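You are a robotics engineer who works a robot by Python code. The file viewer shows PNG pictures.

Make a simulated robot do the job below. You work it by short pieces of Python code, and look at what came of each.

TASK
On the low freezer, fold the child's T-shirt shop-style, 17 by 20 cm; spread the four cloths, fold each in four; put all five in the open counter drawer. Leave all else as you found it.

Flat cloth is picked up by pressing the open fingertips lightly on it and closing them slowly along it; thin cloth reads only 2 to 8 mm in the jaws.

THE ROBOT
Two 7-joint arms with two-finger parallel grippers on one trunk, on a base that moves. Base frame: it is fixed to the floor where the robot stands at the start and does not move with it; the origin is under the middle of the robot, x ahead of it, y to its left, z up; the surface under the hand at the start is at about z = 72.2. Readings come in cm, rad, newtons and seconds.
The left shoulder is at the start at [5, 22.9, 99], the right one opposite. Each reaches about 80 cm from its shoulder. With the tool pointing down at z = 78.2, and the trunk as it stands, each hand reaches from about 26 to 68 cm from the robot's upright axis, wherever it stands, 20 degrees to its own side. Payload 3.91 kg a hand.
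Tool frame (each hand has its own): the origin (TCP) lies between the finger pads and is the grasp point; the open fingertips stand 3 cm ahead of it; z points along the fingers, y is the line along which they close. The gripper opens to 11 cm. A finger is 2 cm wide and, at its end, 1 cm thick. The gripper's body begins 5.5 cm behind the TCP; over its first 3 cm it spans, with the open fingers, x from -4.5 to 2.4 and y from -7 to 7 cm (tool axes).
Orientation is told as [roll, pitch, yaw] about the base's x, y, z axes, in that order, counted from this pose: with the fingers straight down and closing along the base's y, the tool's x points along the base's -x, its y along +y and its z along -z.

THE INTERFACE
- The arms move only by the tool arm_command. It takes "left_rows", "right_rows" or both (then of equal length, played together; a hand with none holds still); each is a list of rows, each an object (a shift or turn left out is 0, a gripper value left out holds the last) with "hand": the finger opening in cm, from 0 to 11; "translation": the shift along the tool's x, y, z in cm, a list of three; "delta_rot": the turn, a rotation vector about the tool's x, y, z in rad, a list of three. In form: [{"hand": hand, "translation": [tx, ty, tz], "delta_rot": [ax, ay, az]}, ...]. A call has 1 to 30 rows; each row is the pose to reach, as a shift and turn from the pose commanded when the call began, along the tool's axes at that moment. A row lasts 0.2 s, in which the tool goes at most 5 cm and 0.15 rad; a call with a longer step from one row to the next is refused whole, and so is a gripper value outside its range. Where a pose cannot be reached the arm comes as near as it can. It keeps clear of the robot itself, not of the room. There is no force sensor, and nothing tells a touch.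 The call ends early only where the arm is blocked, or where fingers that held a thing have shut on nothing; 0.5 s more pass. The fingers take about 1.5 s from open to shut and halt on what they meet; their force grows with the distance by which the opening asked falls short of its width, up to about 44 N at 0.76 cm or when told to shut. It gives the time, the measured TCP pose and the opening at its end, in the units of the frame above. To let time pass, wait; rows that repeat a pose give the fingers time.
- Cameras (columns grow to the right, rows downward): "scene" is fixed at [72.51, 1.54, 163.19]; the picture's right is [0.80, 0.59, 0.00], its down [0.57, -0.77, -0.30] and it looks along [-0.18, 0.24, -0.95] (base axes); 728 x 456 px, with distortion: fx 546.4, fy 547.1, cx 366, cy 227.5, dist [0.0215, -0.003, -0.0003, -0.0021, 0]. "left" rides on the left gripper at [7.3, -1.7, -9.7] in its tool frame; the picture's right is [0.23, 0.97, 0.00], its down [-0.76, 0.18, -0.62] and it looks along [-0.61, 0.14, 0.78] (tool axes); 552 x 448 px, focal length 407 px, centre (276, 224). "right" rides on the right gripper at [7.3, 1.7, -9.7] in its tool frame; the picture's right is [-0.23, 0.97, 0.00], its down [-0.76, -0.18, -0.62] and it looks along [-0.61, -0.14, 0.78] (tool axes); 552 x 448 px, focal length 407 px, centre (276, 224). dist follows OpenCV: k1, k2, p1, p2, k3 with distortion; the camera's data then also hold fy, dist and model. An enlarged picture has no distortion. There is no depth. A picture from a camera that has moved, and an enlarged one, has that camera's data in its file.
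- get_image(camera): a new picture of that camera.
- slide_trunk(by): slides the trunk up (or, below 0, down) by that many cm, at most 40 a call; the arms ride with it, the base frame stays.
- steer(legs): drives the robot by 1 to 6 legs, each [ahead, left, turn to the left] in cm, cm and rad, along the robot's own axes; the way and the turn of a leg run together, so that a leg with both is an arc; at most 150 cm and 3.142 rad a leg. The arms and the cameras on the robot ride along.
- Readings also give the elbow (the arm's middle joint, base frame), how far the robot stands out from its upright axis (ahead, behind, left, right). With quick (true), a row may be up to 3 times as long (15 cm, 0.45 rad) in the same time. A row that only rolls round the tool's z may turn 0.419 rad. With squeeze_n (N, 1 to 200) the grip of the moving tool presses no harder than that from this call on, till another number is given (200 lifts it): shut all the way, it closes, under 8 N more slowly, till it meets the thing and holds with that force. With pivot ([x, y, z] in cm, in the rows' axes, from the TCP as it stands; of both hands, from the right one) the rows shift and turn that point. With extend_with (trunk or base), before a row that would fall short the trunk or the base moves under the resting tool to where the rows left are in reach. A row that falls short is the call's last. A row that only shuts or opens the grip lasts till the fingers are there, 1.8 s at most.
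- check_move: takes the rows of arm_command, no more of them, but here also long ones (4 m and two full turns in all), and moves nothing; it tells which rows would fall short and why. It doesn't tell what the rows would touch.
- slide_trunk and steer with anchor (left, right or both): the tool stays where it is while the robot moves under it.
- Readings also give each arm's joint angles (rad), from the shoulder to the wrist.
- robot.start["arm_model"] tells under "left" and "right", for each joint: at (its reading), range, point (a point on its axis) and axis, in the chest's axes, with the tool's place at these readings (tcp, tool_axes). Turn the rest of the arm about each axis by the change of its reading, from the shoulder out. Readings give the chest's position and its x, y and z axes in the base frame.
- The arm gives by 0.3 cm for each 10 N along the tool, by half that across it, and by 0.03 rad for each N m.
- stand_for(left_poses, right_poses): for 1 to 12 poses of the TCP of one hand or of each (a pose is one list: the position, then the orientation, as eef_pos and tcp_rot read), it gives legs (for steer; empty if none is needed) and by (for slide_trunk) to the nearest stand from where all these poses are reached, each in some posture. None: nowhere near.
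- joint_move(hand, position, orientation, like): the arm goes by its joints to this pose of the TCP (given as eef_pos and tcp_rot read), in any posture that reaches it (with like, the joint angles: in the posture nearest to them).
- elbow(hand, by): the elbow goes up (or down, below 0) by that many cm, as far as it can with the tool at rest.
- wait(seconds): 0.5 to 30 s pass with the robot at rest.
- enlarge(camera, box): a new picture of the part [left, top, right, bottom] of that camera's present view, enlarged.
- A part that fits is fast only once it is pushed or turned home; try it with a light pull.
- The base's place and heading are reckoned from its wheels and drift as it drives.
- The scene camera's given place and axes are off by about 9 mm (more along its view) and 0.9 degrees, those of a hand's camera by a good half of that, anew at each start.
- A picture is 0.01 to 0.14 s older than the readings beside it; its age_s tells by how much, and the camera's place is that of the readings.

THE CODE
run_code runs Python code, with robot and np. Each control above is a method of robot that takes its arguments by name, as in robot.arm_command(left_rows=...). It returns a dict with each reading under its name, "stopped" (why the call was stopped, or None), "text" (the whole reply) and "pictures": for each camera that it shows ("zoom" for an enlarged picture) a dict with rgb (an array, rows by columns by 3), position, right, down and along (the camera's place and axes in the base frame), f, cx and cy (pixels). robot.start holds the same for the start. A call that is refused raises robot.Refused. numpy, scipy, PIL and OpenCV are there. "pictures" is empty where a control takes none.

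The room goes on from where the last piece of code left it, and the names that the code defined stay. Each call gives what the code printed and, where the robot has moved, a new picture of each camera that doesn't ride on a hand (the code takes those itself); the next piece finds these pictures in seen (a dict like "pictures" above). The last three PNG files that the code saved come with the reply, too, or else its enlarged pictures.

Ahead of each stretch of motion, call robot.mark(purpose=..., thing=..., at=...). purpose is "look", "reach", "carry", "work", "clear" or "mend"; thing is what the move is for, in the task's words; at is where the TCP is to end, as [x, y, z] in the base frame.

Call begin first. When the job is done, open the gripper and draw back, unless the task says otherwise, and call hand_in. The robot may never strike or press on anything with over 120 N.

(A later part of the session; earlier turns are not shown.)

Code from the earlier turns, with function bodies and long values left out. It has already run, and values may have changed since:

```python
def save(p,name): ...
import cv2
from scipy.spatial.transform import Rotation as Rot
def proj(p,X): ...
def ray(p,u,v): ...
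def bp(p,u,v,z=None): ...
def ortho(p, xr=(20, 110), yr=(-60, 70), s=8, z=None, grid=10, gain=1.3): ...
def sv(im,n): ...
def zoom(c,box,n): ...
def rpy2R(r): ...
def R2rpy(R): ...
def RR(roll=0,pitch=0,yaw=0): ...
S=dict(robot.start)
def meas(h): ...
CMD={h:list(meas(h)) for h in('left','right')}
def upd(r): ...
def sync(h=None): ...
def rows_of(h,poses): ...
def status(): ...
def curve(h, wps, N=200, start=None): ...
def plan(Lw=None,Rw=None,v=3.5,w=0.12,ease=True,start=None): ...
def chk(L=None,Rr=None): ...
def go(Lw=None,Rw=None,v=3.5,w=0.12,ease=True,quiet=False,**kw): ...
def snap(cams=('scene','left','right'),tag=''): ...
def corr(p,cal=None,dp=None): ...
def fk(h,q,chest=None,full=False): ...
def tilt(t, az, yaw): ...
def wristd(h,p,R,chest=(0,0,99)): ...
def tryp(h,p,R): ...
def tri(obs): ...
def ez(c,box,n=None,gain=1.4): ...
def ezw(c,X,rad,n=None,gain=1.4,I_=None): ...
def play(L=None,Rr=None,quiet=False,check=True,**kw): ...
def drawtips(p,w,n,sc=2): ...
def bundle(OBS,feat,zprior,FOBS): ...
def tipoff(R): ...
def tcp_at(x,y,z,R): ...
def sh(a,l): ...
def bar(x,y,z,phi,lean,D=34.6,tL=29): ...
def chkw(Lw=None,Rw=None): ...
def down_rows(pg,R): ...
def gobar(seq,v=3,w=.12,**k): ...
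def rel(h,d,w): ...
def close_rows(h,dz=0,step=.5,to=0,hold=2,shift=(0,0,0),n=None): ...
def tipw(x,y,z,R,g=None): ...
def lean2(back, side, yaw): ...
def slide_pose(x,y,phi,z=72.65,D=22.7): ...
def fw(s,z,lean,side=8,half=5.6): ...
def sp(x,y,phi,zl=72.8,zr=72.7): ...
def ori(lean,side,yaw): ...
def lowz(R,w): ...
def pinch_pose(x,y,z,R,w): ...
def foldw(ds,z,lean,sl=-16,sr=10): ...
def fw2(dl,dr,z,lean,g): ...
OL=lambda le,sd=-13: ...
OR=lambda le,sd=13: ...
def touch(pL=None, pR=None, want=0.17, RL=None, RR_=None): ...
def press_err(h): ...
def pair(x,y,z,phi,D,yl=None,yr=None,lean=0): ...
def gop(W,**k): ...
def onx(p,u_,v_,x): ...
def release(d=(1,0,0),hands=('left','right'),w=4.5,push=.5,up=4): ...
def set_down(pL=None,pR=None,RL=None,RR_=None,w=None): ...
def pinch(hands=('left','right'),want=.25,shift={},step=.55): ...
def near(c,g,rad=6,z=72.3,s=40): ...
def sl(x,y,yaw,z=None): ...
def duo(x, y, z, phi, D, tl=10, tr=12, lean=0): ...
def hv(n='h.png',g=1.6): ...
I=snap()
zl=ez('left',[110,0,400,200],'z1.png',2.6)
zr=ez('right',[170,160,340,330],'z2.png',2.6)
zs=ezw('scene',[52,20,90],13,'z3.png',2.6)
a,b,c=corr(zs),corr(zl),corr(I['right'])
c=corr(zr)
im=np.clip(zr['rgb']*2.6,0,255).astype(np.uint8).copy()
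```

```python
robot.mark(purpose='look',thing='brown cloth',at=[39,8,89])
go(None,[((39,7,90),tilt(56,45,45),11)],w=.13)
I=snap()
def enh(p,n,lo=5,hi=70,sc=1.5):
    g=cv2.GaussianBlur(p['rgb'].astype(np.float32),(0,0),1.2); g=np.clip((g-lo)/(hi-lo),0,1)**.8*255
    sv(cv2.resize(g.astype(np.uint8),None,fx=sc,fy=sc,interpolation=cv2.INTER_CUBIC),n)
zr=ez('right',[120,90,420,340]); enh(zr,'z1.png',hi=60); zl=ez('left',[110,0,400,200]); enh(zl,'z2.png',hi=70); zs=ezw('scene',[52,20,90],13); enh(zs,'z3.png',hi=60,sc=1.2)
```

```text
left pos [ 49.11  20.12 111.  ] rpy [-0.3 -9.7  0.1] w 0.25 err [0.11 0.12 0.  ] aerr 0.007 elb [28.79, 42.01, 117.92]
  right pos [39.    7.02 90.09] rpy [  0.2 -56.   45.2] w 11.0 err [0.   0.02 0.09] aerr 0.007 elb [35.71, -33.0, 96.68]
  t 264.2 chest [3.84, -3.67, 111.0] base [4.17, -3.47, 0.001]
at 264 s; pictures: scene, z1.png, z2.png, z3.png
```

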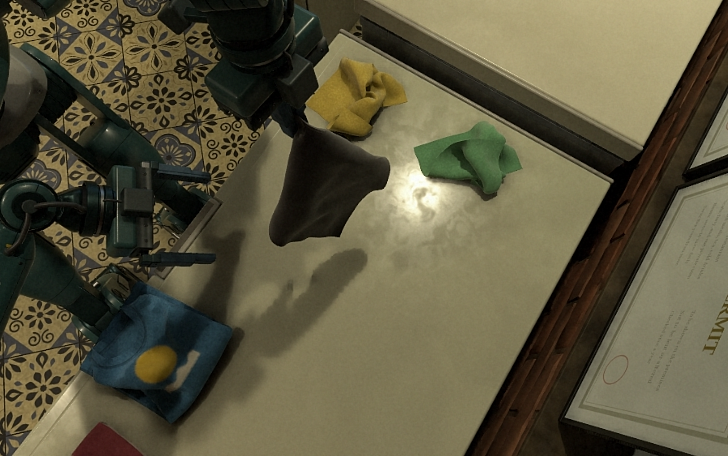

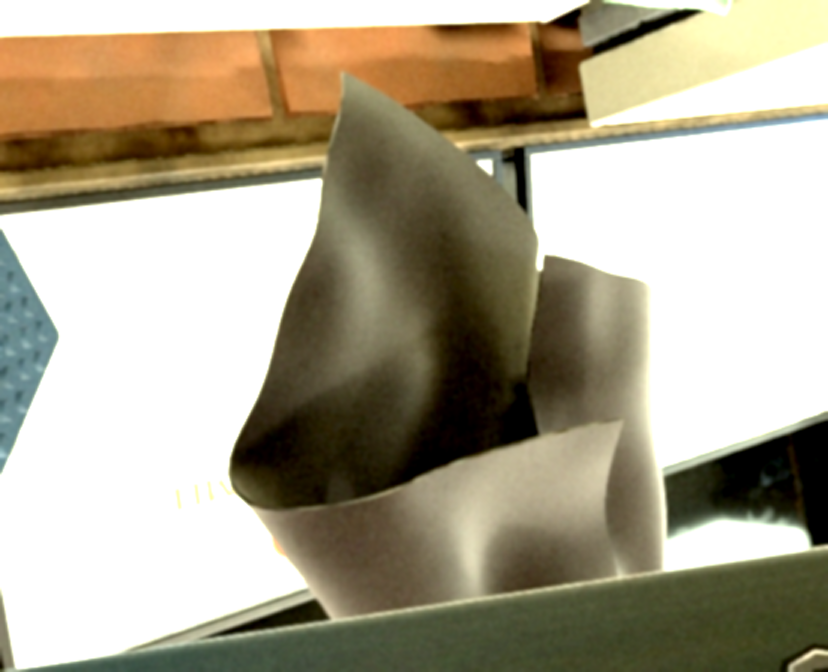

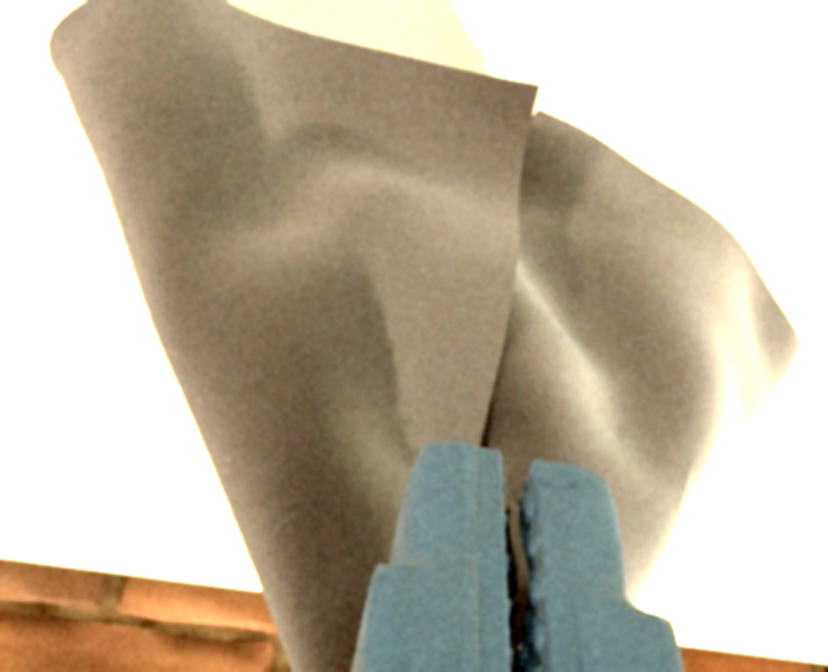

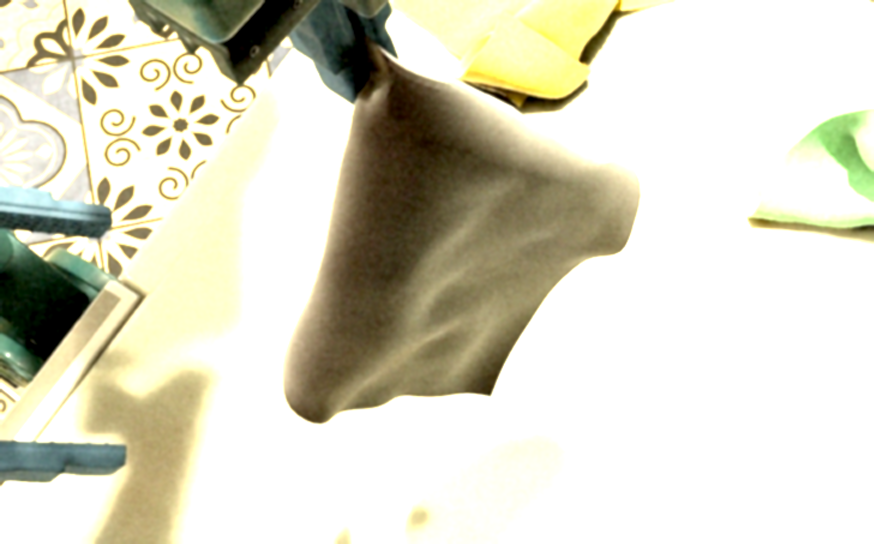

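```python
a,b,c=corr(zs),corr(zl),corr(zr)
Bc=tri([(b,358,58),(c,414.5,280)]); Dc=tri([(b,358,75),(c,363,171)]); Cc=tri([(a,409,329),(c,228.5,48)]); fR=tri([(b,40,20),(c,158,325)]); fL=tri([(b,530,228),(c,431,189)])
A_=meas('left')[0]+2.95*meas('left')[1][:,2]
for n_,x in dict(B=Bc,D=Dc,C=Cc,foldR=fR,foldL=fL).items(): print(n_,np.round(x[0],2),x[1],'from tips %.1f'%np.linalg.norm(x[0]-A_))
print(A_)
for uv in[(310,47),(260,36),(200,17)]:
    d=ray(b,*uv); print([ (np.round(b['position']+d*(z-b['position'][2])/d[2],1).tolist(),np.round(proj(c,b['position']+d*(z-b['position'][2])/d[2])*1.5).tolist()) for z in(93,94,95)])
```

```text
B [49.73 20.75 93.97] [0.15, 0.15] from tips 14.1
D [52.17 21.39 89.35] [0.16, 0.16] from tips 19.0
C [56.14 18.47 82.85] [0.26, 0.26] from tips 26.1
foldR [51.48 10.49 93.06] [0.02, 0.02] from tips 17.9
foldL [55.96 29.8  90.93] [0.1, 0.1] from tips 20.7
[ 49.60909619  20.10574915 108.09256128]
[([50.3, 19.1, 93.0], [552.0, 400.0]), ([49.9, 19.1, 94.0], [569.0, 438.0]), ([49.5, 19.0, 95.0], [586.0, 477.0])]
[([50.3, 17.5, 93.0], [504.0, 414.0]), ([49.9, 17.5, 94.0], [522.0, 453.0]), ([49.5, 17.5, 95.0], [541.0, 492.0])]
[([50.2, 15.5, 93.0], [446.0, 432.0]), ([49.8, 15.6, 94.0], [467.0, 472.0]), ([49.4, 15.7, 95.0], [489.0, 513.0])]
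at 264 s; pictures: none, as the robot has not moved
```

```python
robot.mark(purpose='reach',thing='brown cloth',at=[54,6,95])
Rl=CMD['left'][1]; Rz=lambda d: Rot.from_euler('z',d,degrees=True).as_matrix()
Bp=np.array([54.3,8.1,94.]); Rg=tilt(88,35,35); pre=Bp+[0,0,1]-8*Rg[:,2]
Lw=[tipw(53,15,108.1,Rz(45)@Rl),tipw(55,8,108.1,Rz(95)@Rl)]; Rw=[((41,2,92),tilt(72,40,40),7),(pre,Rg,3.6)]
print(chkw(Lw,Rw))
go(Lw,Rw,v=2.5,w=.09); r=robot.wait(seconds=1); upd(r); sync('right')
I=snap(); enh(I['right'],'z1.png',hi=90); enh(I['left'],'z2.png',hi=90); zs=ezw('scene',[54,8,94],13); enh(zs,'z3.png',hi=70,sc=1.2)
```

```text
every row is in reach
  left pos [ 55.1    7.6  111.03] rpy [ 0.3 -9.7 94.6] w 0.25 err [0.06 0.11 0.02] aerr 0.010 elb [35.5, 26.51, 125.3]
  right pos [47.66  3.6  95.35] rpy [  0.5 -88.2  34.9] w 3.74 err [-0.09  0.09  0.07] aerr 0.008 elb [32.51, -37.39, 94.09]
  t 268.7 chest [3.83, -3.68, 111.04] base [4.17, -3.47, 0.001]
at 271 s; pictures: scene, z1.png, z2.png, z3.png
```

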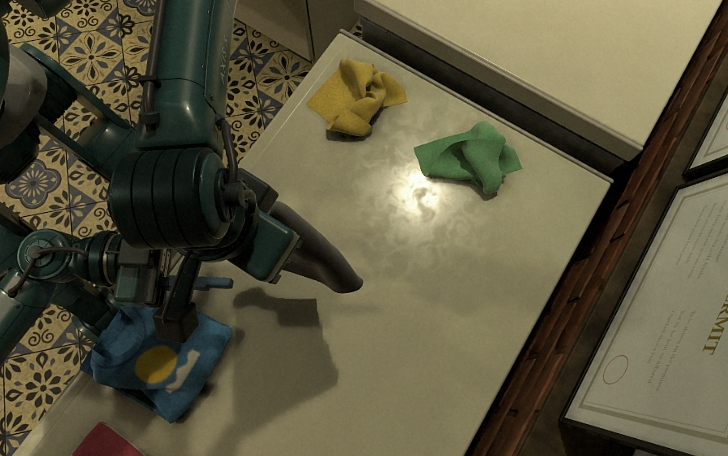

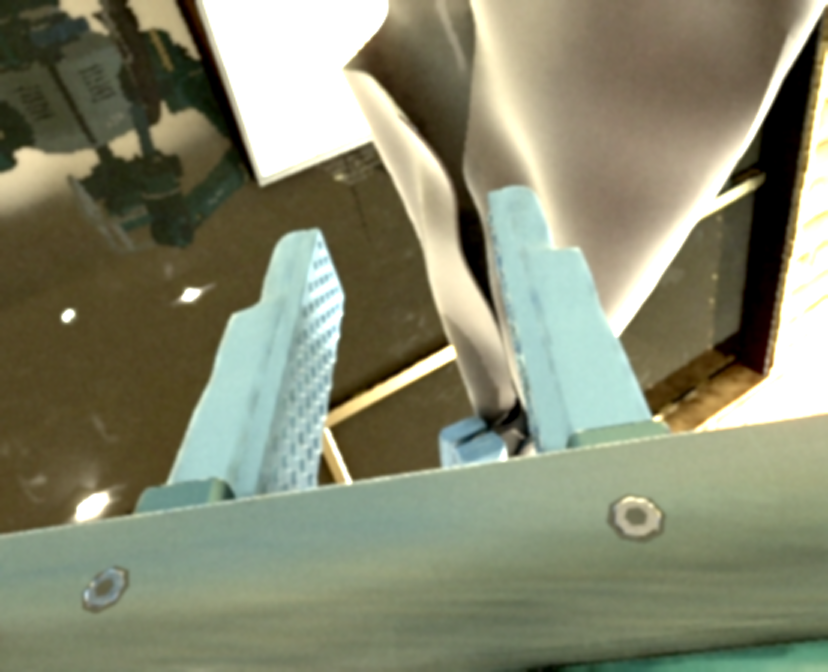

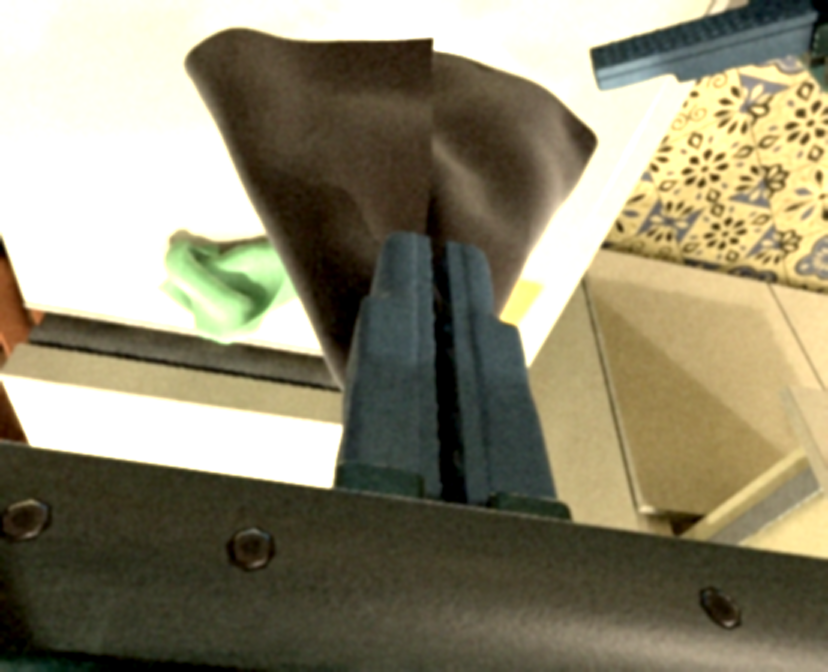

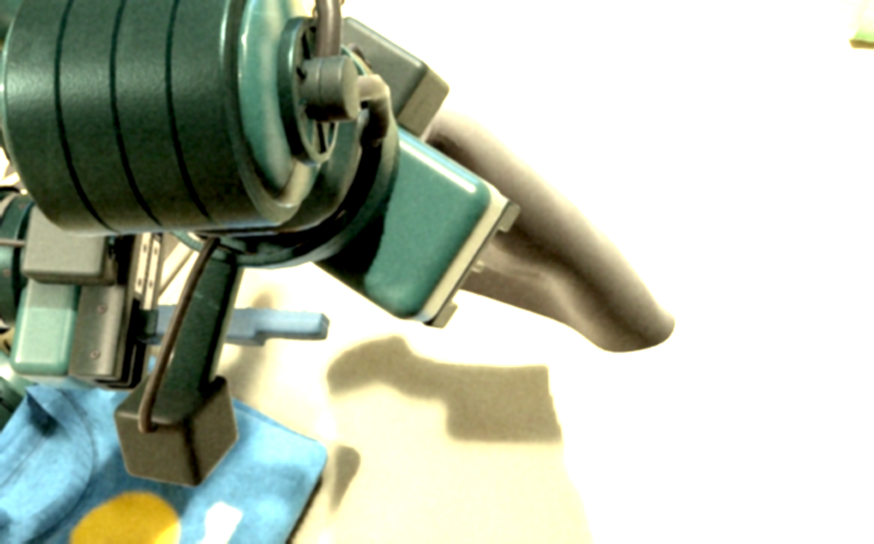

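```python
def epi(p1,uvs,p2,zs_,n,hi=90,sc=1.6):
    g=cv2.GaussianBlur(p2['rgb'].astype(np.float32),(0,0),.8); g=(np.clip((g-5)/(hi-5),0,1)**.8*255).astype(np.uint8); g=cv2.resize(g,None,fx=sc,fy=sc,interpolation=cv2.INTER_CUBIC)
    for uv,col in zip(uvs,[(255,0,0),(0,200,0),(0,0,255),(255,0,255)]):
        for z in zs_:
            q=(proj(p2,bp(p1,*uv,z))+.5)*sc
            if 0<q[0]<g.shape[1] and 0<q[1]<g.shape[0]:
                cv2.circle(g,(int(q[0]),int(q[1])),2,col,-1); cv2.putText(g,'%g'%z,(int(q[0])+3,int(q[1])),0,.35,col,1)
    sv(g,n)
b,c=corr(I['left']),corr(I['right'])
epi(b,[(288,26),(240,27),(288,80)],c,np.arange(90,101,1.),'z1.png')
print([np.round(bp(b,288,26,z),2) for z in(93,94,95)])
```

```text
[array([54.89,  8.56, 93.  ]), array([55.01,  8.18, 94.  ]), array([55.13,  7.8 , 95.  ])]
at 271 s; pictures: z1.png
```

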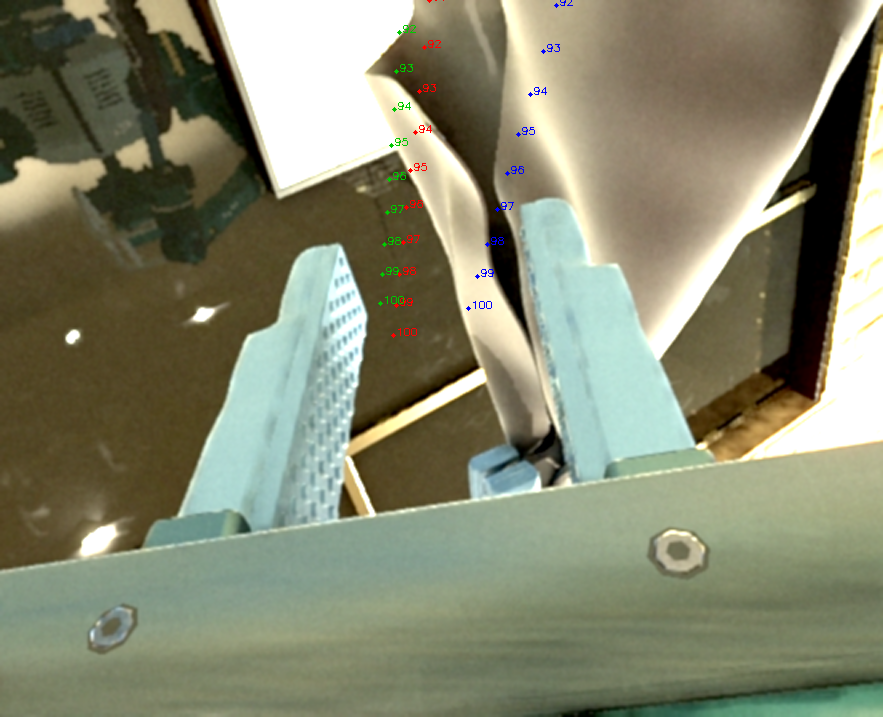

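```python
Bp=bp(b,288,26,93.3); az=np.radians(28); d_=np.array([np.cos(az),np.sin(az),0]); l_=np.array([-d_[1],d_[0],0]); Rg=tilt(88,28,28)
t0=Bp-1.0*l_
go(None,[tipw(*(t0-2*d_+[0,0,-1.4]),Rg,3.6),tipw(*(t0+2.3*d_+[0,0,-1.4]),Rg,3.6),tipw(*(t0+2.7*d_+[0,0,.8]),Rg,3.6)],v=1.5)
I=snap(); enh(I['right'],'z1.png',hi=90); enh(I['left'],'z2.png',hi=90)
```

```text
left pos [ 55.09   7.62 111.12] rpy [ 0.3 -9.7 94.6] w 0.25 err [0.05 0.13 0.11] aerr 0.010 elb [35.42, 26.39, 125.31]
  right pos [55.27  7.46 94.16] rpy [  5.1 -88.1  23. ] w 3.74 err [ 0.09  0.01 -0.04] aerr 0.004 elb [34.4, -31.29, 93.9]
  t 273.3 chest [3.86, -3.69, 110.92] base [4.17, -3.47, 0.001]
at 273 s; pictures: scene, z1.png, z2.png
```

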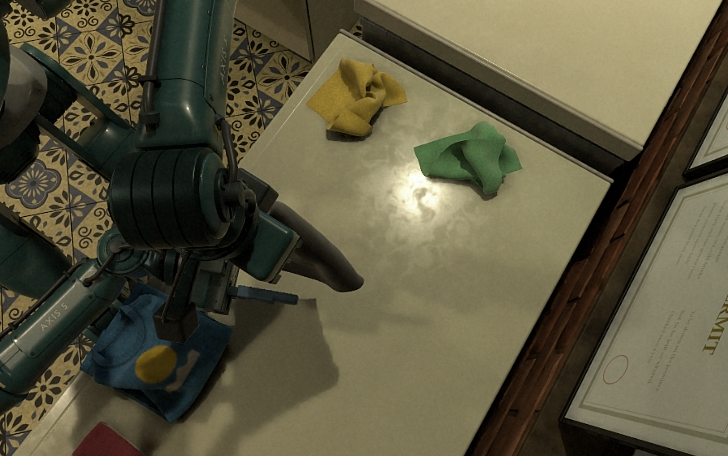

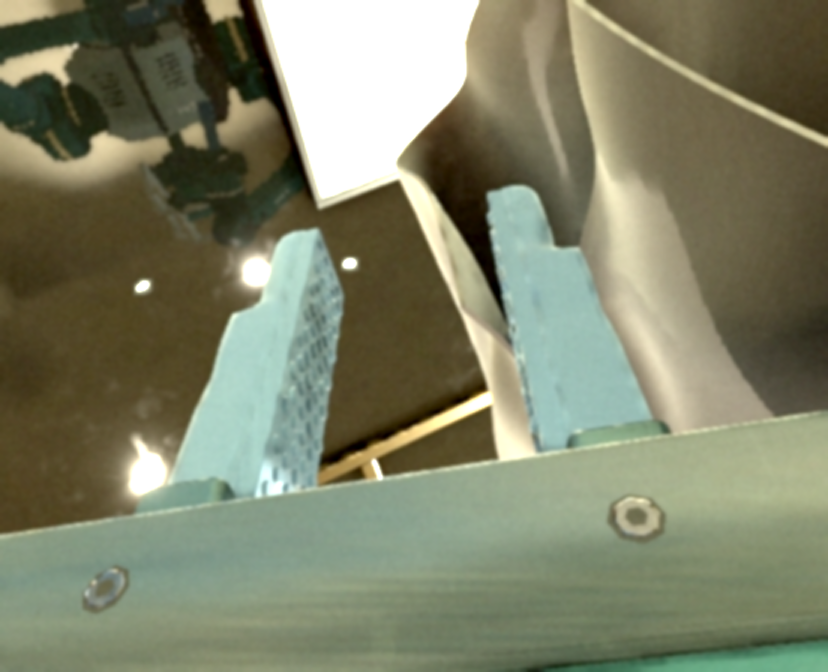

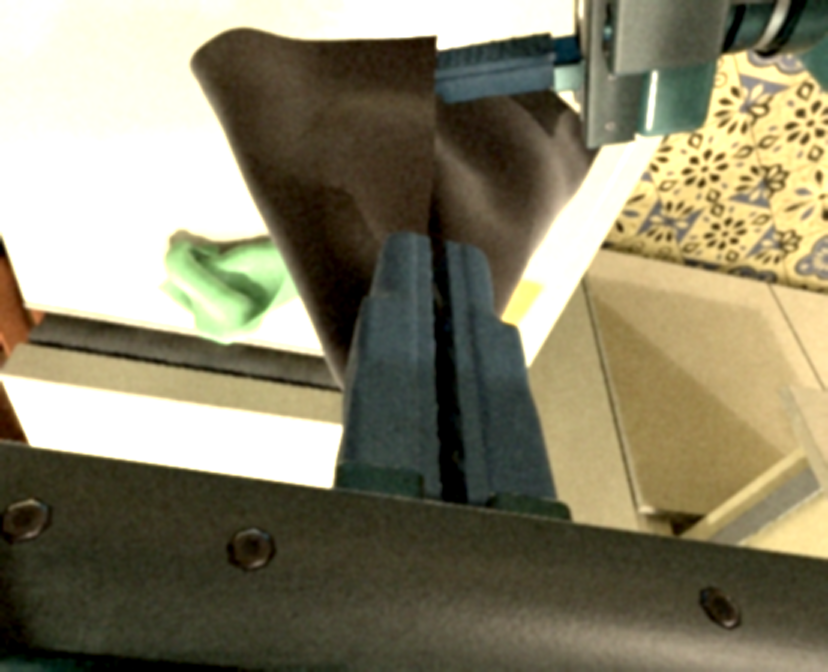

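```python
p,R=CMD['right']
play(None,[(p+l_*s,R,w) for s,w in((.2,2.6),(.4,1.6),(.6,.7),(.6,0),(.6,0))])
assert S['right_gripper_width']>.04
robot.mark(purpose='work',thing='brown cloth',at=[51,12,113])
Lw=[tipw(56,15,109,tilt(15,-85,80)),tipw(55,21.5,106,tilt(35,-85,60))]
Rw=[tipw(56.5,8,99,tilt(72,35,35)),tipw(55,10,105,tilt(48,50,50))]
print(chkw(Lw,Rw)); go(Lw,Rw,v=2.5,w=.11)
I=snap(); hv('h0.png',2.2)
Lw=[tipw(54.5,22.5,105,tilt(38,-80,50),4),tipw(47,30,98,tilt(48,-60,0),9),tipw(42,29,92,tilt(55,-52,-52),11)]
Rw=[tipw(54.7,10.2,106,tilt(42,54,54)),tipw(53.5,12,109.5,tilt(25,70,70)),tipw(53,13,110,tilt(15,80,80))]
print(chkw(Lw,Rw))
```

```text
left pos [ 55.09   7.63 111.12] rpy [ 0.3 -9.7 94.6] w 0.25 err [0.05 0.14 0.11] aerr 0.010 elb [35.42, 26.39, 125.31]
  right pos [55.01  8.   94.23] rpy [  5.7 -88.1  22. ] w 0.18 err [0.11 0.02 0.03] aerr 0.006 elb [34.4, -30.59, 93.72]
  t 274.8 chest [3.86, -3.69, 110.92] base [4.17, -3.47, 0.001]
every row is in reach
  left pos [ 55.01  23.28 108.43] rpy [-21.8  28.2  54.4] w 0.25 err [0.16 0.09 0.01] aerr 0.003 elb [27.09, 44.01, 115.31]
  right pos [ 53.62   8.36 106.98] rpy [ -0.1 -48.   50. ] w 0.18 err [0.03 0.04 0.01] aerr 0.002 elb [39.61, -31.02, 111.8]
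  t 277.6 chest [3.87, -3.69, 111.08] base [4.17, -3.47, 0.001]
every row is in reach
at 279 s; pictures: scene, h0.png
```

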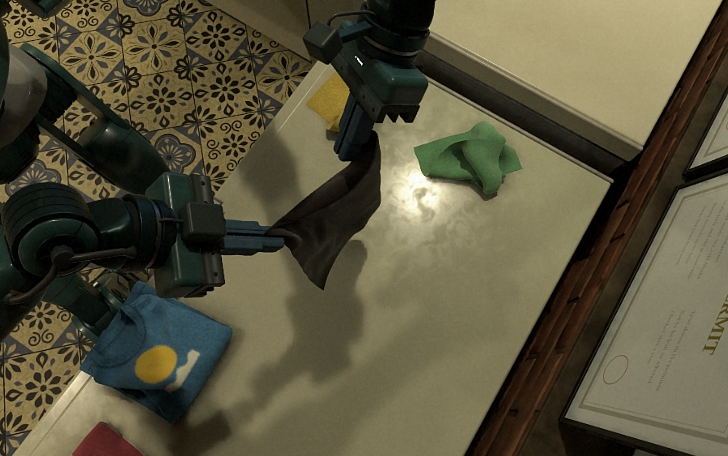

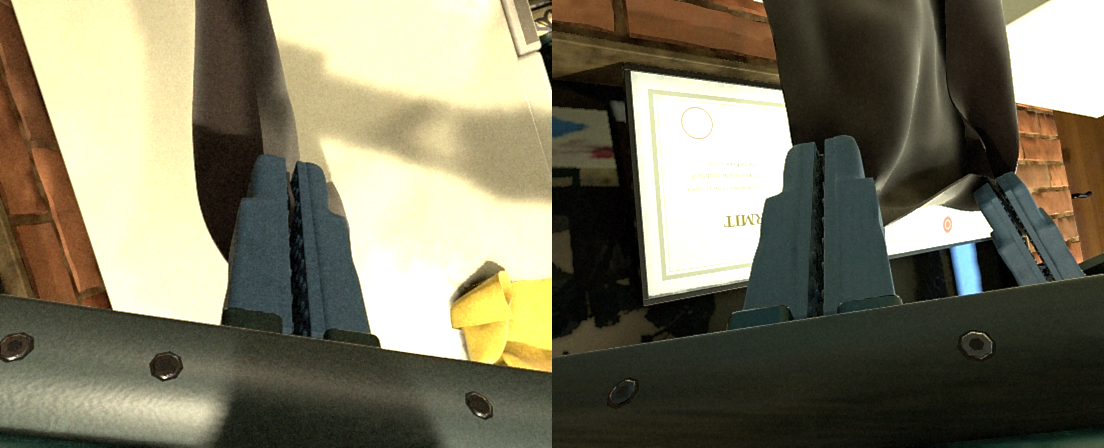

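```python
play([rel('left',[0,0,0],2),rel('left',[0,0,0],3.5)])
robot.mark(purpose='reach',thing='brown cloth',at=[50,17,88])
go(Lw,Rw,v=2.6,w=.12); r=robot.wait(seconds=1); upd(r)
I=snap(); enh(I['left'],'z1.png',hi=80); enh(I['right'],'z2.png',hi=80); zs=ezw('scene',[54,13,92],14); enh(zs,'z3.png',hi=70,sc=1.2)
```

```text
left pos [ 55.01  23.3  108.43] rpy [-21.7  28.3  54.5] w 3.46 err [0.16 0.11 0.01] aerr 0.006 elb [27.09, 44.01, 115.31]
  right pos [ 53.61   8.33 106.97] rpy [ -0.1 -48.   49.9] w 0.18 err [ 0.02  0.01 -0.  ] aerr 0.003 elb [39.61, -31.09, 111.81]
  t 281.2 chest [3.86, -3.69, 111.08] base [4.17, -3.47, 0.001]
  left pos [40.62 31.01 93.7 ] rpy [ -0.4 -55.2 -51.9] w 10.96 err [0.11 0.11 0.01] aerr 0.007 elb [2.4, 49.59, 111.01]
  right pos [ 52.96  12.22 112.83] rpy [  0.2 -14.9  79.6] w 0.18 err [ 0.09 -0.03 -0.02] aerr 0.007 elb [36.42, -15.7, 120.2]
  t 286.0 chest [3.86, -3.69, 110.86] base [4.17, -3.47, 0.001]
at 288 s; pictures: scene, z1.png, z2.png, z3.png
```

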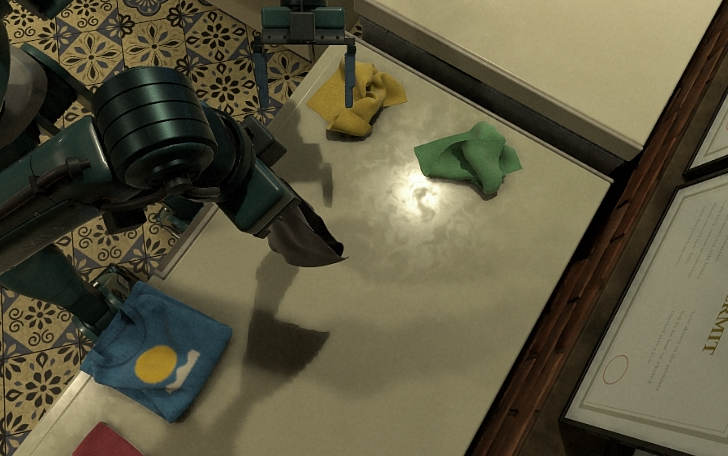

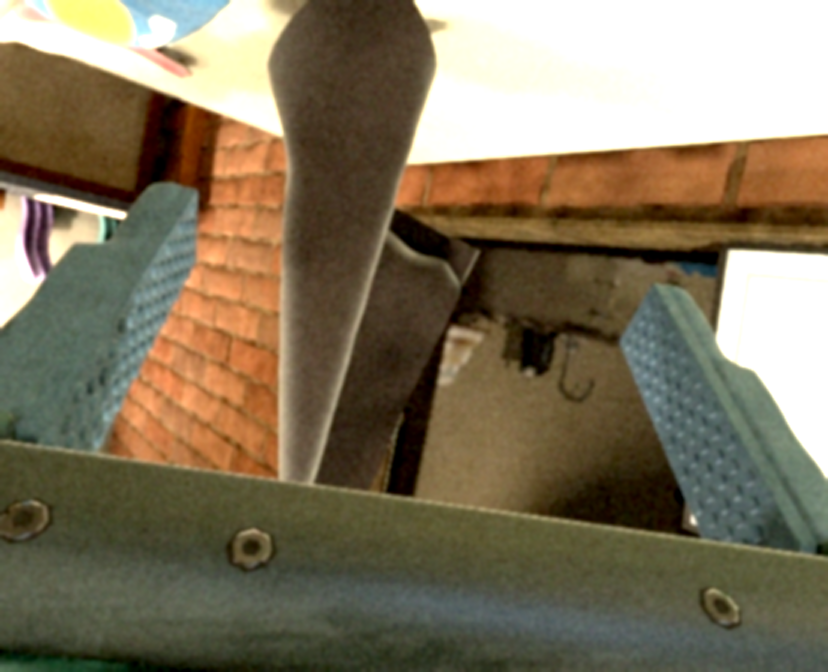

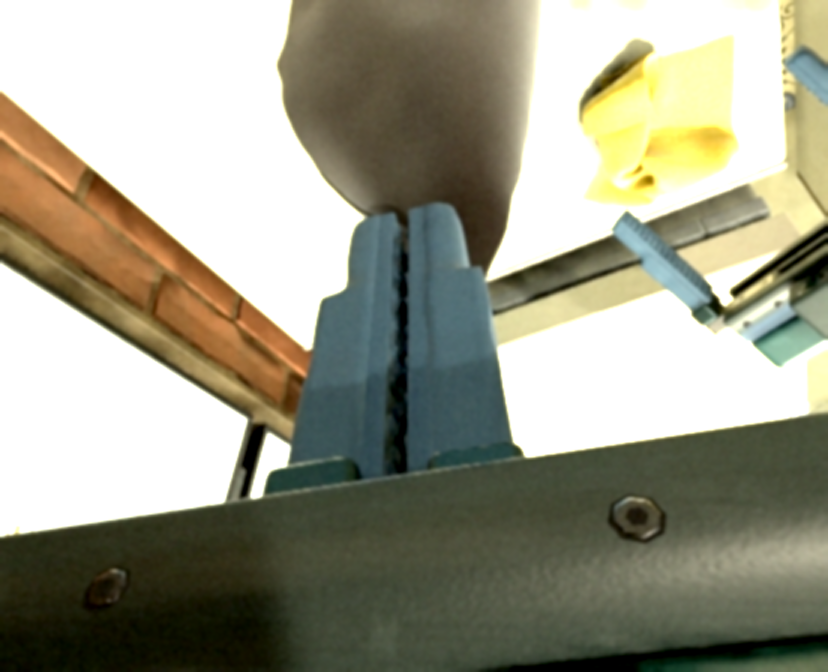

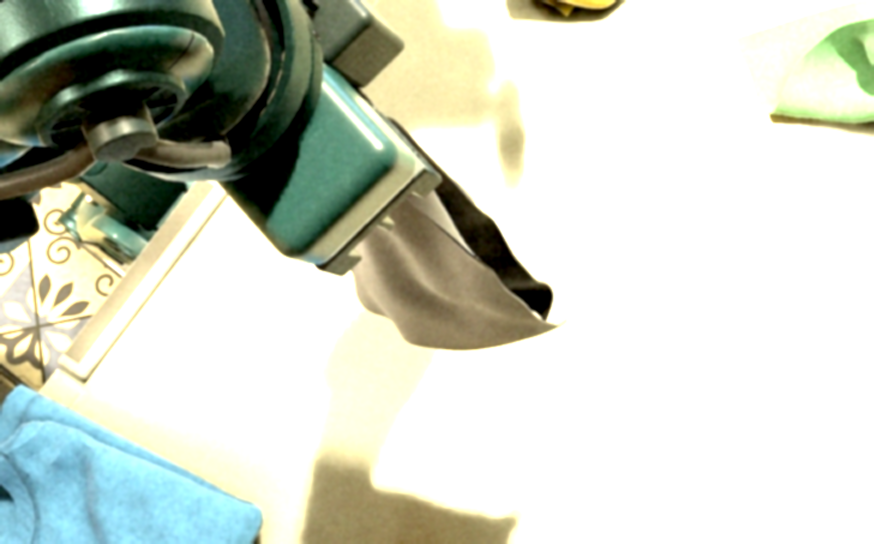

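```python
zl=ez('left',[220,90,360,250]); enh(zl,'z1.png',hi=60); zs=ez('scene',[290,205,370,285]); enh(zs,'z2.png',hi=60,sc=1.2)
print(tri([(corr(I['scene']),348.5,258),(corr(I['left']),319.5,166)]))
```

```text
(array([60.39814512, 15.38551778, 88.58629891]), [0.02, 0.02])
at 289 s; pictures: z1.png, z2.png
```

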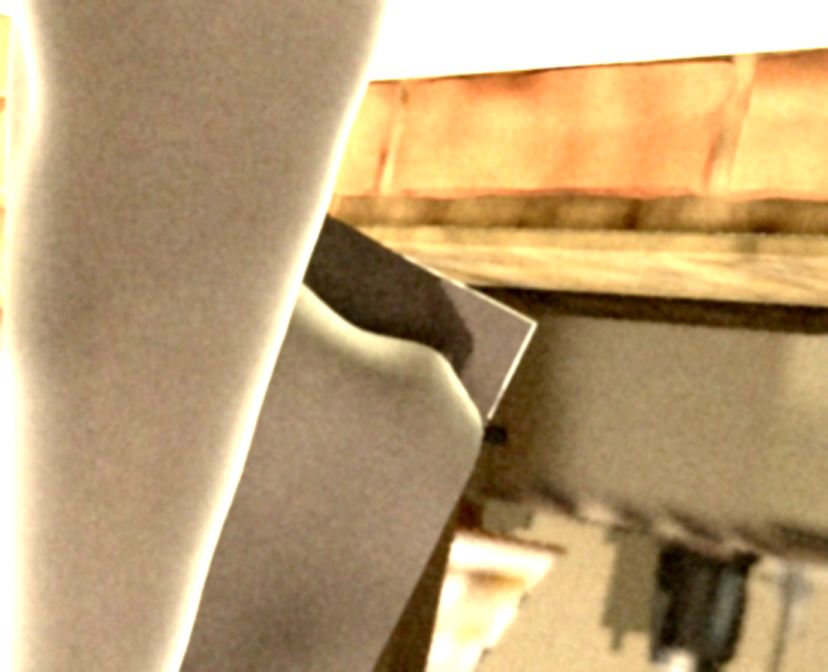

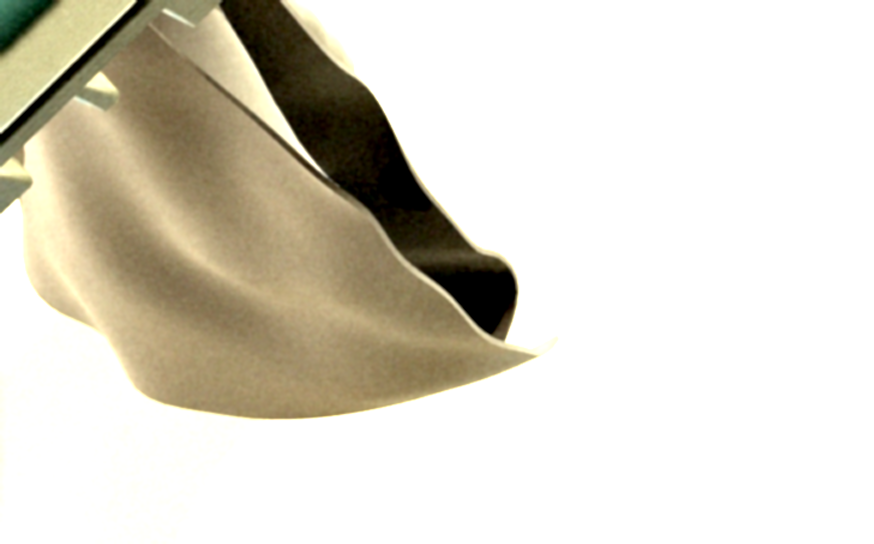

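```python
def oncurve(p1,uv,p2,poly):
    poly=np.array(poly,float); t=np.linspace(0,1,40)[:,None]; pts=np.vstack([a_+(b_-a_)*t for a_,b_ in zip(poly[:-1],poly[1:])])
    best=min((tri([(p1,*uv),(p2,*q)]) for q in pts),key=lambda x:x[1][0]); return np.round(best[0],2),best[1][0]
a,b=corr(zs),corr(zl)
low=np.array([(557,337),(450,385),(300,417),(160,400)])/1.2; up=np.array([(557,337),(490,338),(440,290),(370,210),(200,70)])/1.2
for uv in[(430,266),(330,213)]: print('low',oncurve(b,np.array(uv)/1.5,a,low))
for uv in[(490,415),(430,560)]: print('up',oncurve(b,np.array(uv)/1.5,a,up))
print('curl',tri([(b,478/1.5,425/1.5),(a,510/1.2,265/1.2)]),tri([(b,440/1.5,352/1.5),(a,515/1.2,300/1.2)]))
```

```text
low (array([58.68, 13.61, 87.89]), 0.02)
low (array([57.01, 11.93, 87.18]), 0.02)
up (array([60.  , 14.97, 90.83]), 0.01)
up (array([60.1 , 13.95, 94.23]), 0.0)
curl (array([58.77109804, 15.78029282, 91.16465867]), [0.04, 0.04]) (array([58.66835048, 15.1388677 , 89.78536109]), [0.57, 0.57])
at 289 s; pictures: none, as the robot has not moved
```

```python
Rq=CMD['right'][1]; Cp=np.array([51.6,17.8,91.6]); Rg=tilt(88,-60,-60)
Rw=[tipw(52.5,11.5,111.5,Rz(38)@Rq),tipw(52,10,113,Rz(75)@Rq)]
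Lw=[tipw(44,29,91,tilt(72,-56,-56),7),tipw(*(Cp-5*Rg[:,2]+[0,0,-1]),Rg,3.4)]
print(chkw(Lw,Rw)); go(Lw,Rw,v=2.2,w=.08); r=robot.wait(seconds=1); upd(r); sync('left')
I=snap(); enh(I['left'],'z1.png',hi=90); zs=ezw('scene',[51,17,92],10); enh(zs,'z3.png',hi=90,sc=1.2); enh(I['right'],'z2.png',hi=90)
```

```text
left hand would fall short: row 2 (row 2: joint 3, 5 at its end (1 is at the shoulder); short by 6.8 cm and 0.227 rad; another posture of the arm reaches the last pose; with extend_with the robot looks for a place from which the rows are in reach)
right hand would fall short: row 2 (row 2: joint 2 at its end (1 is at the shoulder); short by 1.9 cm and 0.646 rad; the last pose is in reach with the trunk moved by 10.0 cm; with extend_with the robot looks for a place from which the rows are in reach)
Traceback (most recent call last):
  File "code102", line 5, in <module>
    print(chkw(Lw,Rw)); go(Lw,Rw,v=2.2,w=.08); r=robot.wait(seconds=1); upd(r); sync('left')
                        ~~^^^^^^^^^^^^^^^^^^^
  File "code4", line 86, in go
    L,Rr=plan(Lw,Rw,v,w,ease); return play(L,Rr,quiet=quiet,**kw)
                                      ~~~~^^^^^^^^^^^^^^^^^^^^^^^
  File "code14", line 8, in play
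    if 'every row is in reach' not in t: raise RuntimeError(t)
                                         ^^^^^^^^^^^^^^^^^^^^^
RuntimeError: left hand would fall short: row 12, 13, 14, 15, 16, 17, 18 (row 12: joint 3, 5 at its end (1 is at the shoulder); short by 0.9 cm and 0.035 rad; another posture of the arm reaches the last pose; with extend_with the robot looks for a place from which the rows are in reach)
right hand would fall short: row 11, 12, 13, 14, 15, 16, 17, 18 (row 11: joint 2 at its end (1 is at the shoulder); short by 0.4 cm and 0.087 rad; the last pose is in reach with the trunk moved by 10.0 cm; with extend_with the robot looks for a place from which the rows are in reach)
at 289 s; pictures: scene
```

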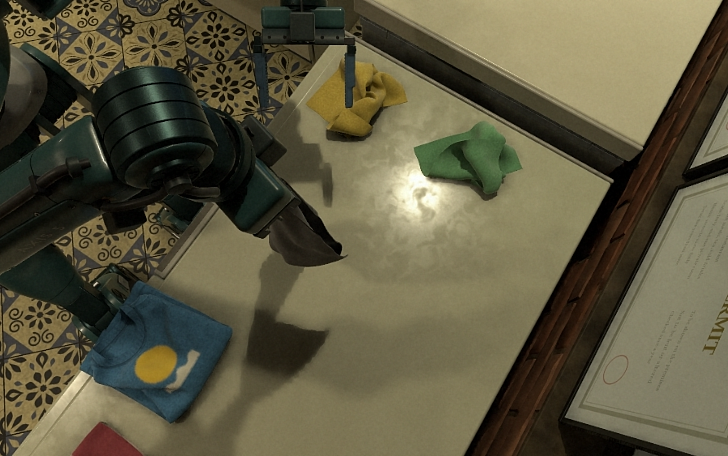

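```python
for (tx,ty,tz),rot,azl,tl in [((52,0,111),80,-35,85),((52,-2,111),85,-30,85),((54,0,111),80,-40,80),((50,0,111),80,-35,75)]:
    Cp=np.array([tx,ty,tz])+Rz(rot)@np.array([7.4,2.4,-21.4]); Rg=tilt(tl,azl,azl)
    Rw=[tipw((53+tx)/2,(13+ty)/2,110.5,Rz(rot/2)@tilt(8,80,80)),tipw(tx,ty,tz,Rz(rot)@tilt(0,80,80))]
    Lw=[tipw(44,21,91,tilt(70,-45,-45),7),tipw(*(Cp-5*Rg[:,2]+[0,0,-1]),Rg,3.4)]
    print(tx,ty,rot,azl,chkw(Lw+[tipw(*(Cp+3*Rg[:,2]),Rg)],Rw+Rw[-1:]))
```

```text
52 0 80 -35 left hand would fall short: row 2, 3 (row 2: joint 3, 5 at its end (1 is at the shoulder); short by 9.5 cm and 0.262 rad; another posture of the arm reaches the last pose; with extend_with the robot looks for a place from which the rows are in reach)
52 -2 85 -30 left hand would fall short: row 2, 3 (row 2: joint 3, 5 at its end (1 is at the shoulder); short by 11.6 cm and 0.314 rad; another posture of the arm reaches the last pose; with extend_with the robot looks for a place from which the rows are in reach)
54 0 80 -40 left hand would fall short: row 2, 3 (row 2: joint 3, 5 at its end (1 is at the shoulder); short by 9.4 cm and 0.175 rad; another posture of the arm reaches the last pose; with extend_with the robot looks for a place from which the rows are in reach)
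50 0 80 -35 every row is in reach
at 289 s; pictures: scene
```

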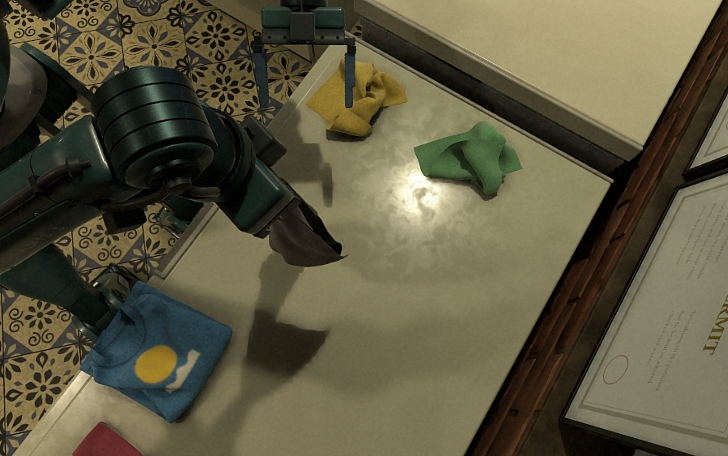

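```python
go(Lw,Rw,v=2.2,w=.09); r=robot.wait(seconds=1); upd(r); sync('left')
I=snap(); enh(I['left'],'z1.png',hi=90); zs=ezw('scene',[49,6,90],10); enh(zs,'z3.png',hi=90,sc=1.2); enh(I['right'],'z2.png',hi=90)
```

```text
left pos [42.69 12.16 90.74] rpy [ -0.4 -74.9 -35. ] w 3.51 err [0.06 0.05 0.08] aerr 0.007 elb [19.1, 48.4, 108.81]
  right pos [ 50.06   0.   114.01] rpy [  0.1  -0.1 159.8] w 0.18 err [0.06 0.   0.06] aerr 0.005 elb [36.99, -25.51, 124.2]
  t 293.2 chest [3.86, -3.69, 111.01] base [4.17, -3.47, 0.001]
at 295 s; pictures: scene, z1.png, z3.png, z2.png
```

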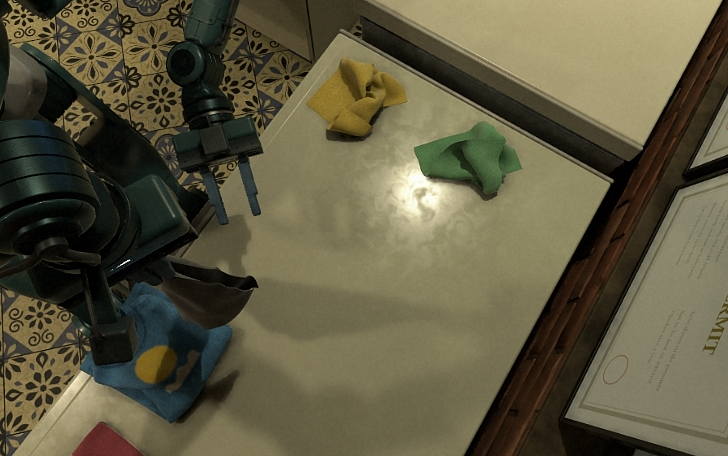

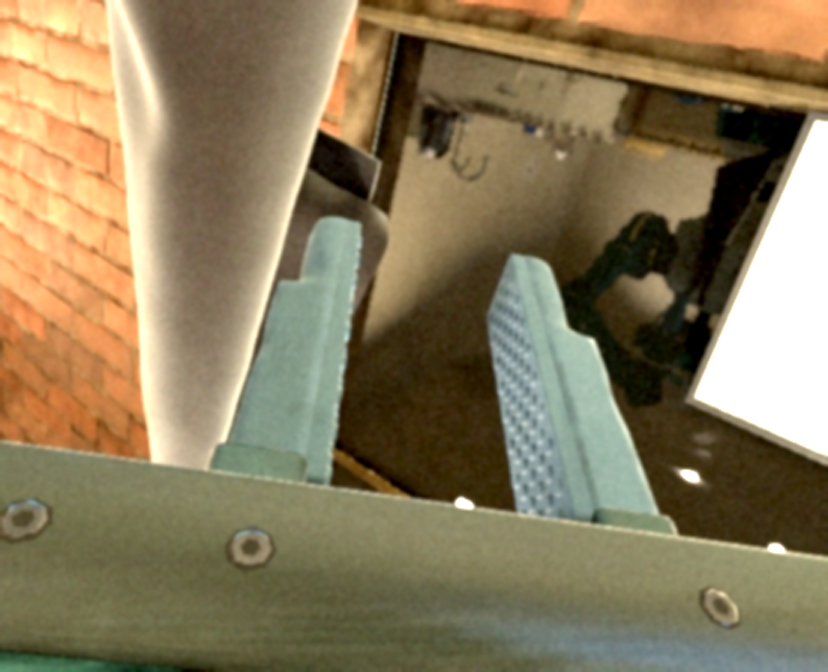

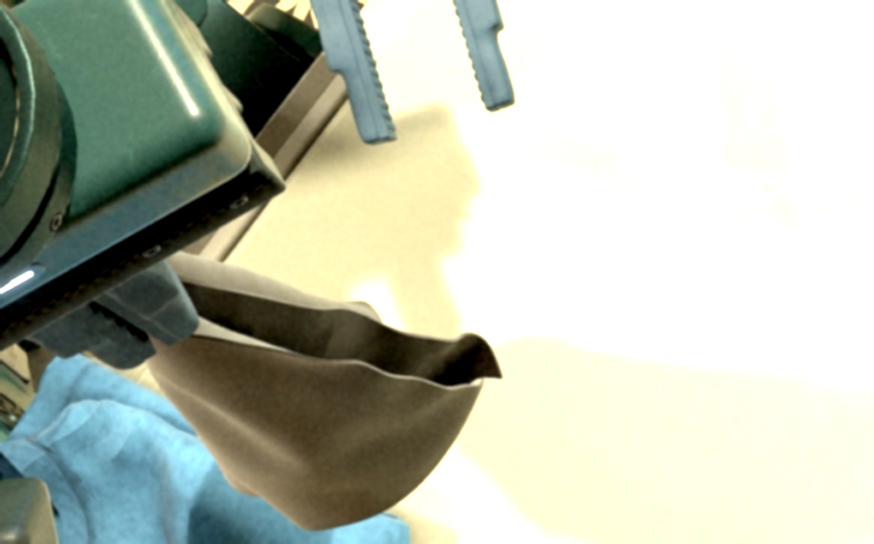

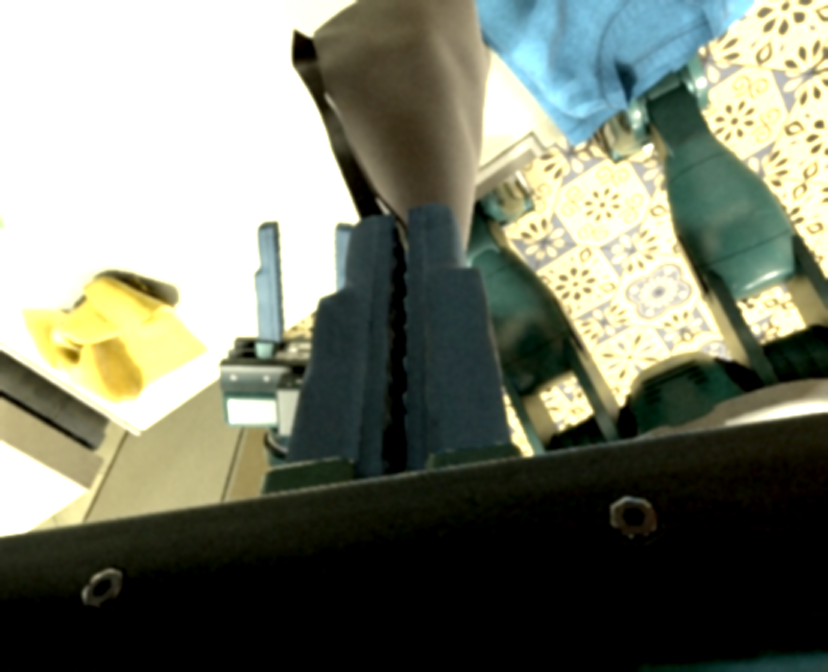

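```python
zl=ez('left',[190,60,290,180]); enh(zl,'z1.png',hi=60,sc=1.2); zr=ez('right',[170,0,290,110]); enh(zr,'z2.png',hi=60,sc=1.2); zs2=ez('scene',[215,255,275,315]); enh(zs2,'z3.png',hi=110,sc=1.2)
a,b,c=corr(zs),corr(I['left']),corr(I['right'])
print('C',tri([(a,482/1.2,380/1.2),(b,381/1.5,162/1.5)]),'A',tri([(a,500/1.2,377/1.2),(c,295/1.5,30/1.5)]))
low=np.array([(482,380),(455,440),(400,495),(315,530)])/1.2
print(oncurve(b,(318/1.5,130/1.5),a,low))
```

```text
C (array([52.50339961,  3.87087361, 88.8475464 ]), [0.15, 0.15]) A (array([53.59432493,  4.43634317, 91.08051969]), [0.06, 0.06])
(array([52.98,  0.04, 88.49]), 0.01)
at 296 s; pictures: z1.png, z2.png, z3.png
```

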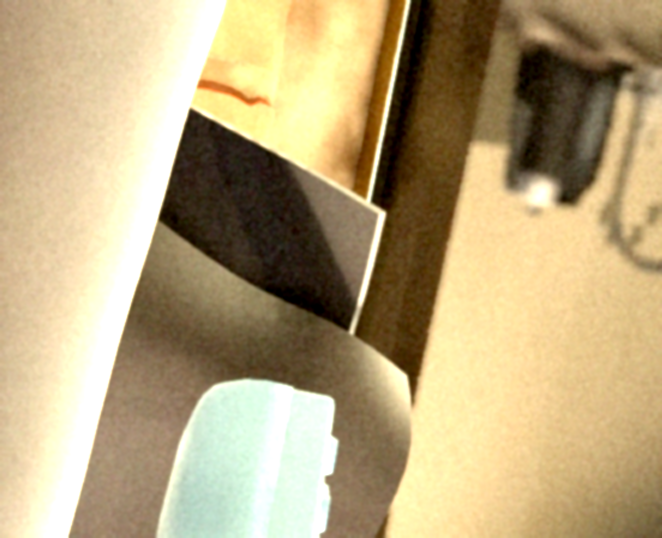

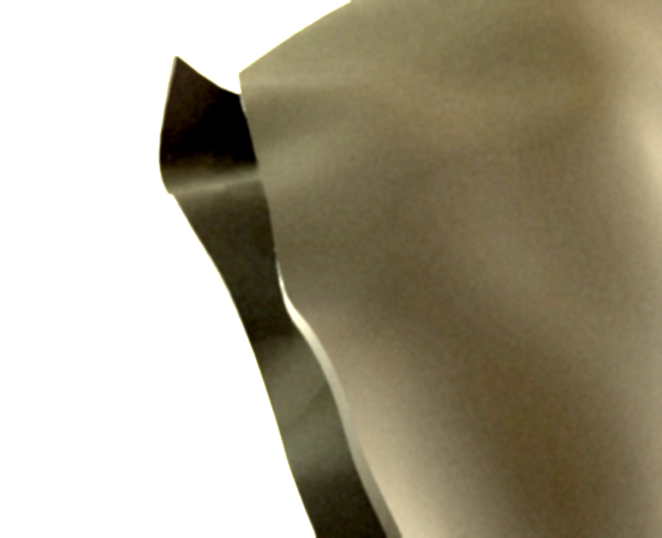

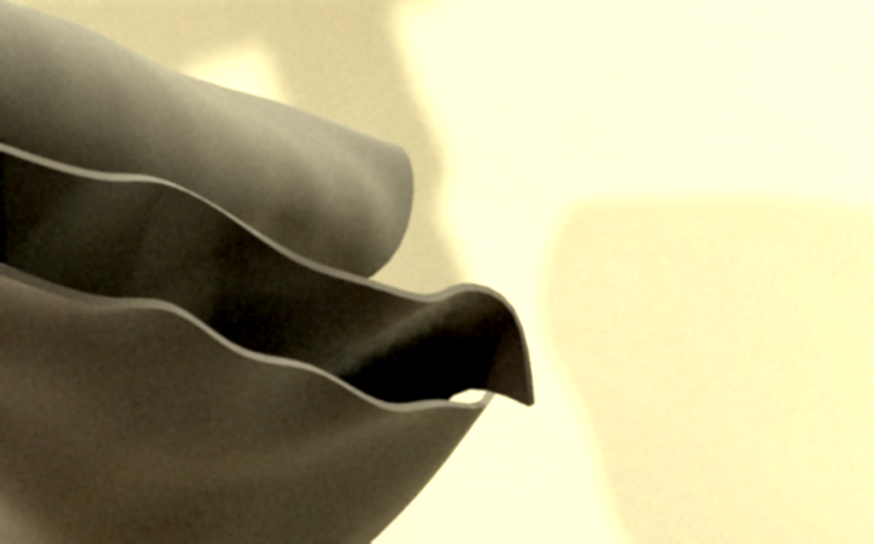

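```python
Cp=np.array([52.5,3.87,88.85])
for azl,tl in[(-78,75),(-78,68),(-70,72),(-70,62)]:
    Rg=tilt(tl,azl,azl); az=np.radians(azl); d_=np.array([np.cos(az),np.sin(az),0]); l_=np.array([-d_[1],d_[0],0])
    Lw=[tipw(*(Cp-4*d_+.3*l_+[0,0,-.5]),Rg,2.6),tipw(*(Cp+2.6*d_+.3*l_+[0,0,-1.3]),Rg,2.6),tipw(*(Cp+2.6*d_+.3*l_+[0,0,0]),Rg,2.6)]
    print(azl,tl,chkw(Lw))
a,b=corr(zs2),corr(zl)
print(tri([(a,533/1.2,405/1.2),(corr(zr),177/1.2,57/1.2)]), tri([(a,470/1.2,285/1.2),(corr(zr),168/1.2,190/1.2)]))
for z in(89,90,91): print(np.round(bp(b,160/1.2,222/1.2,z),1),np.round(bp(b,290/1.2,305/1.2,z),1))
```

```text
-78 75 every row is in reach
-78 68 every row is in reach
-70 72 every row is in reach
-70 62 every row is in reach
(array([54.38857446,  3.40482273, 92.15838499]), [0.52, 0.52]) (array([53.33274217,  4.00451767, 94.74366491]), [0.41, 0.41])
[47.9  3.8 89. ] [46.2  6.8 89. ]
[52.8 -0.3 90. ] [50.6  3.7 90. ]
[57.7 -4.5 91. ] [55.   0.5 91. ]
at 296 s; pictures: scene
```

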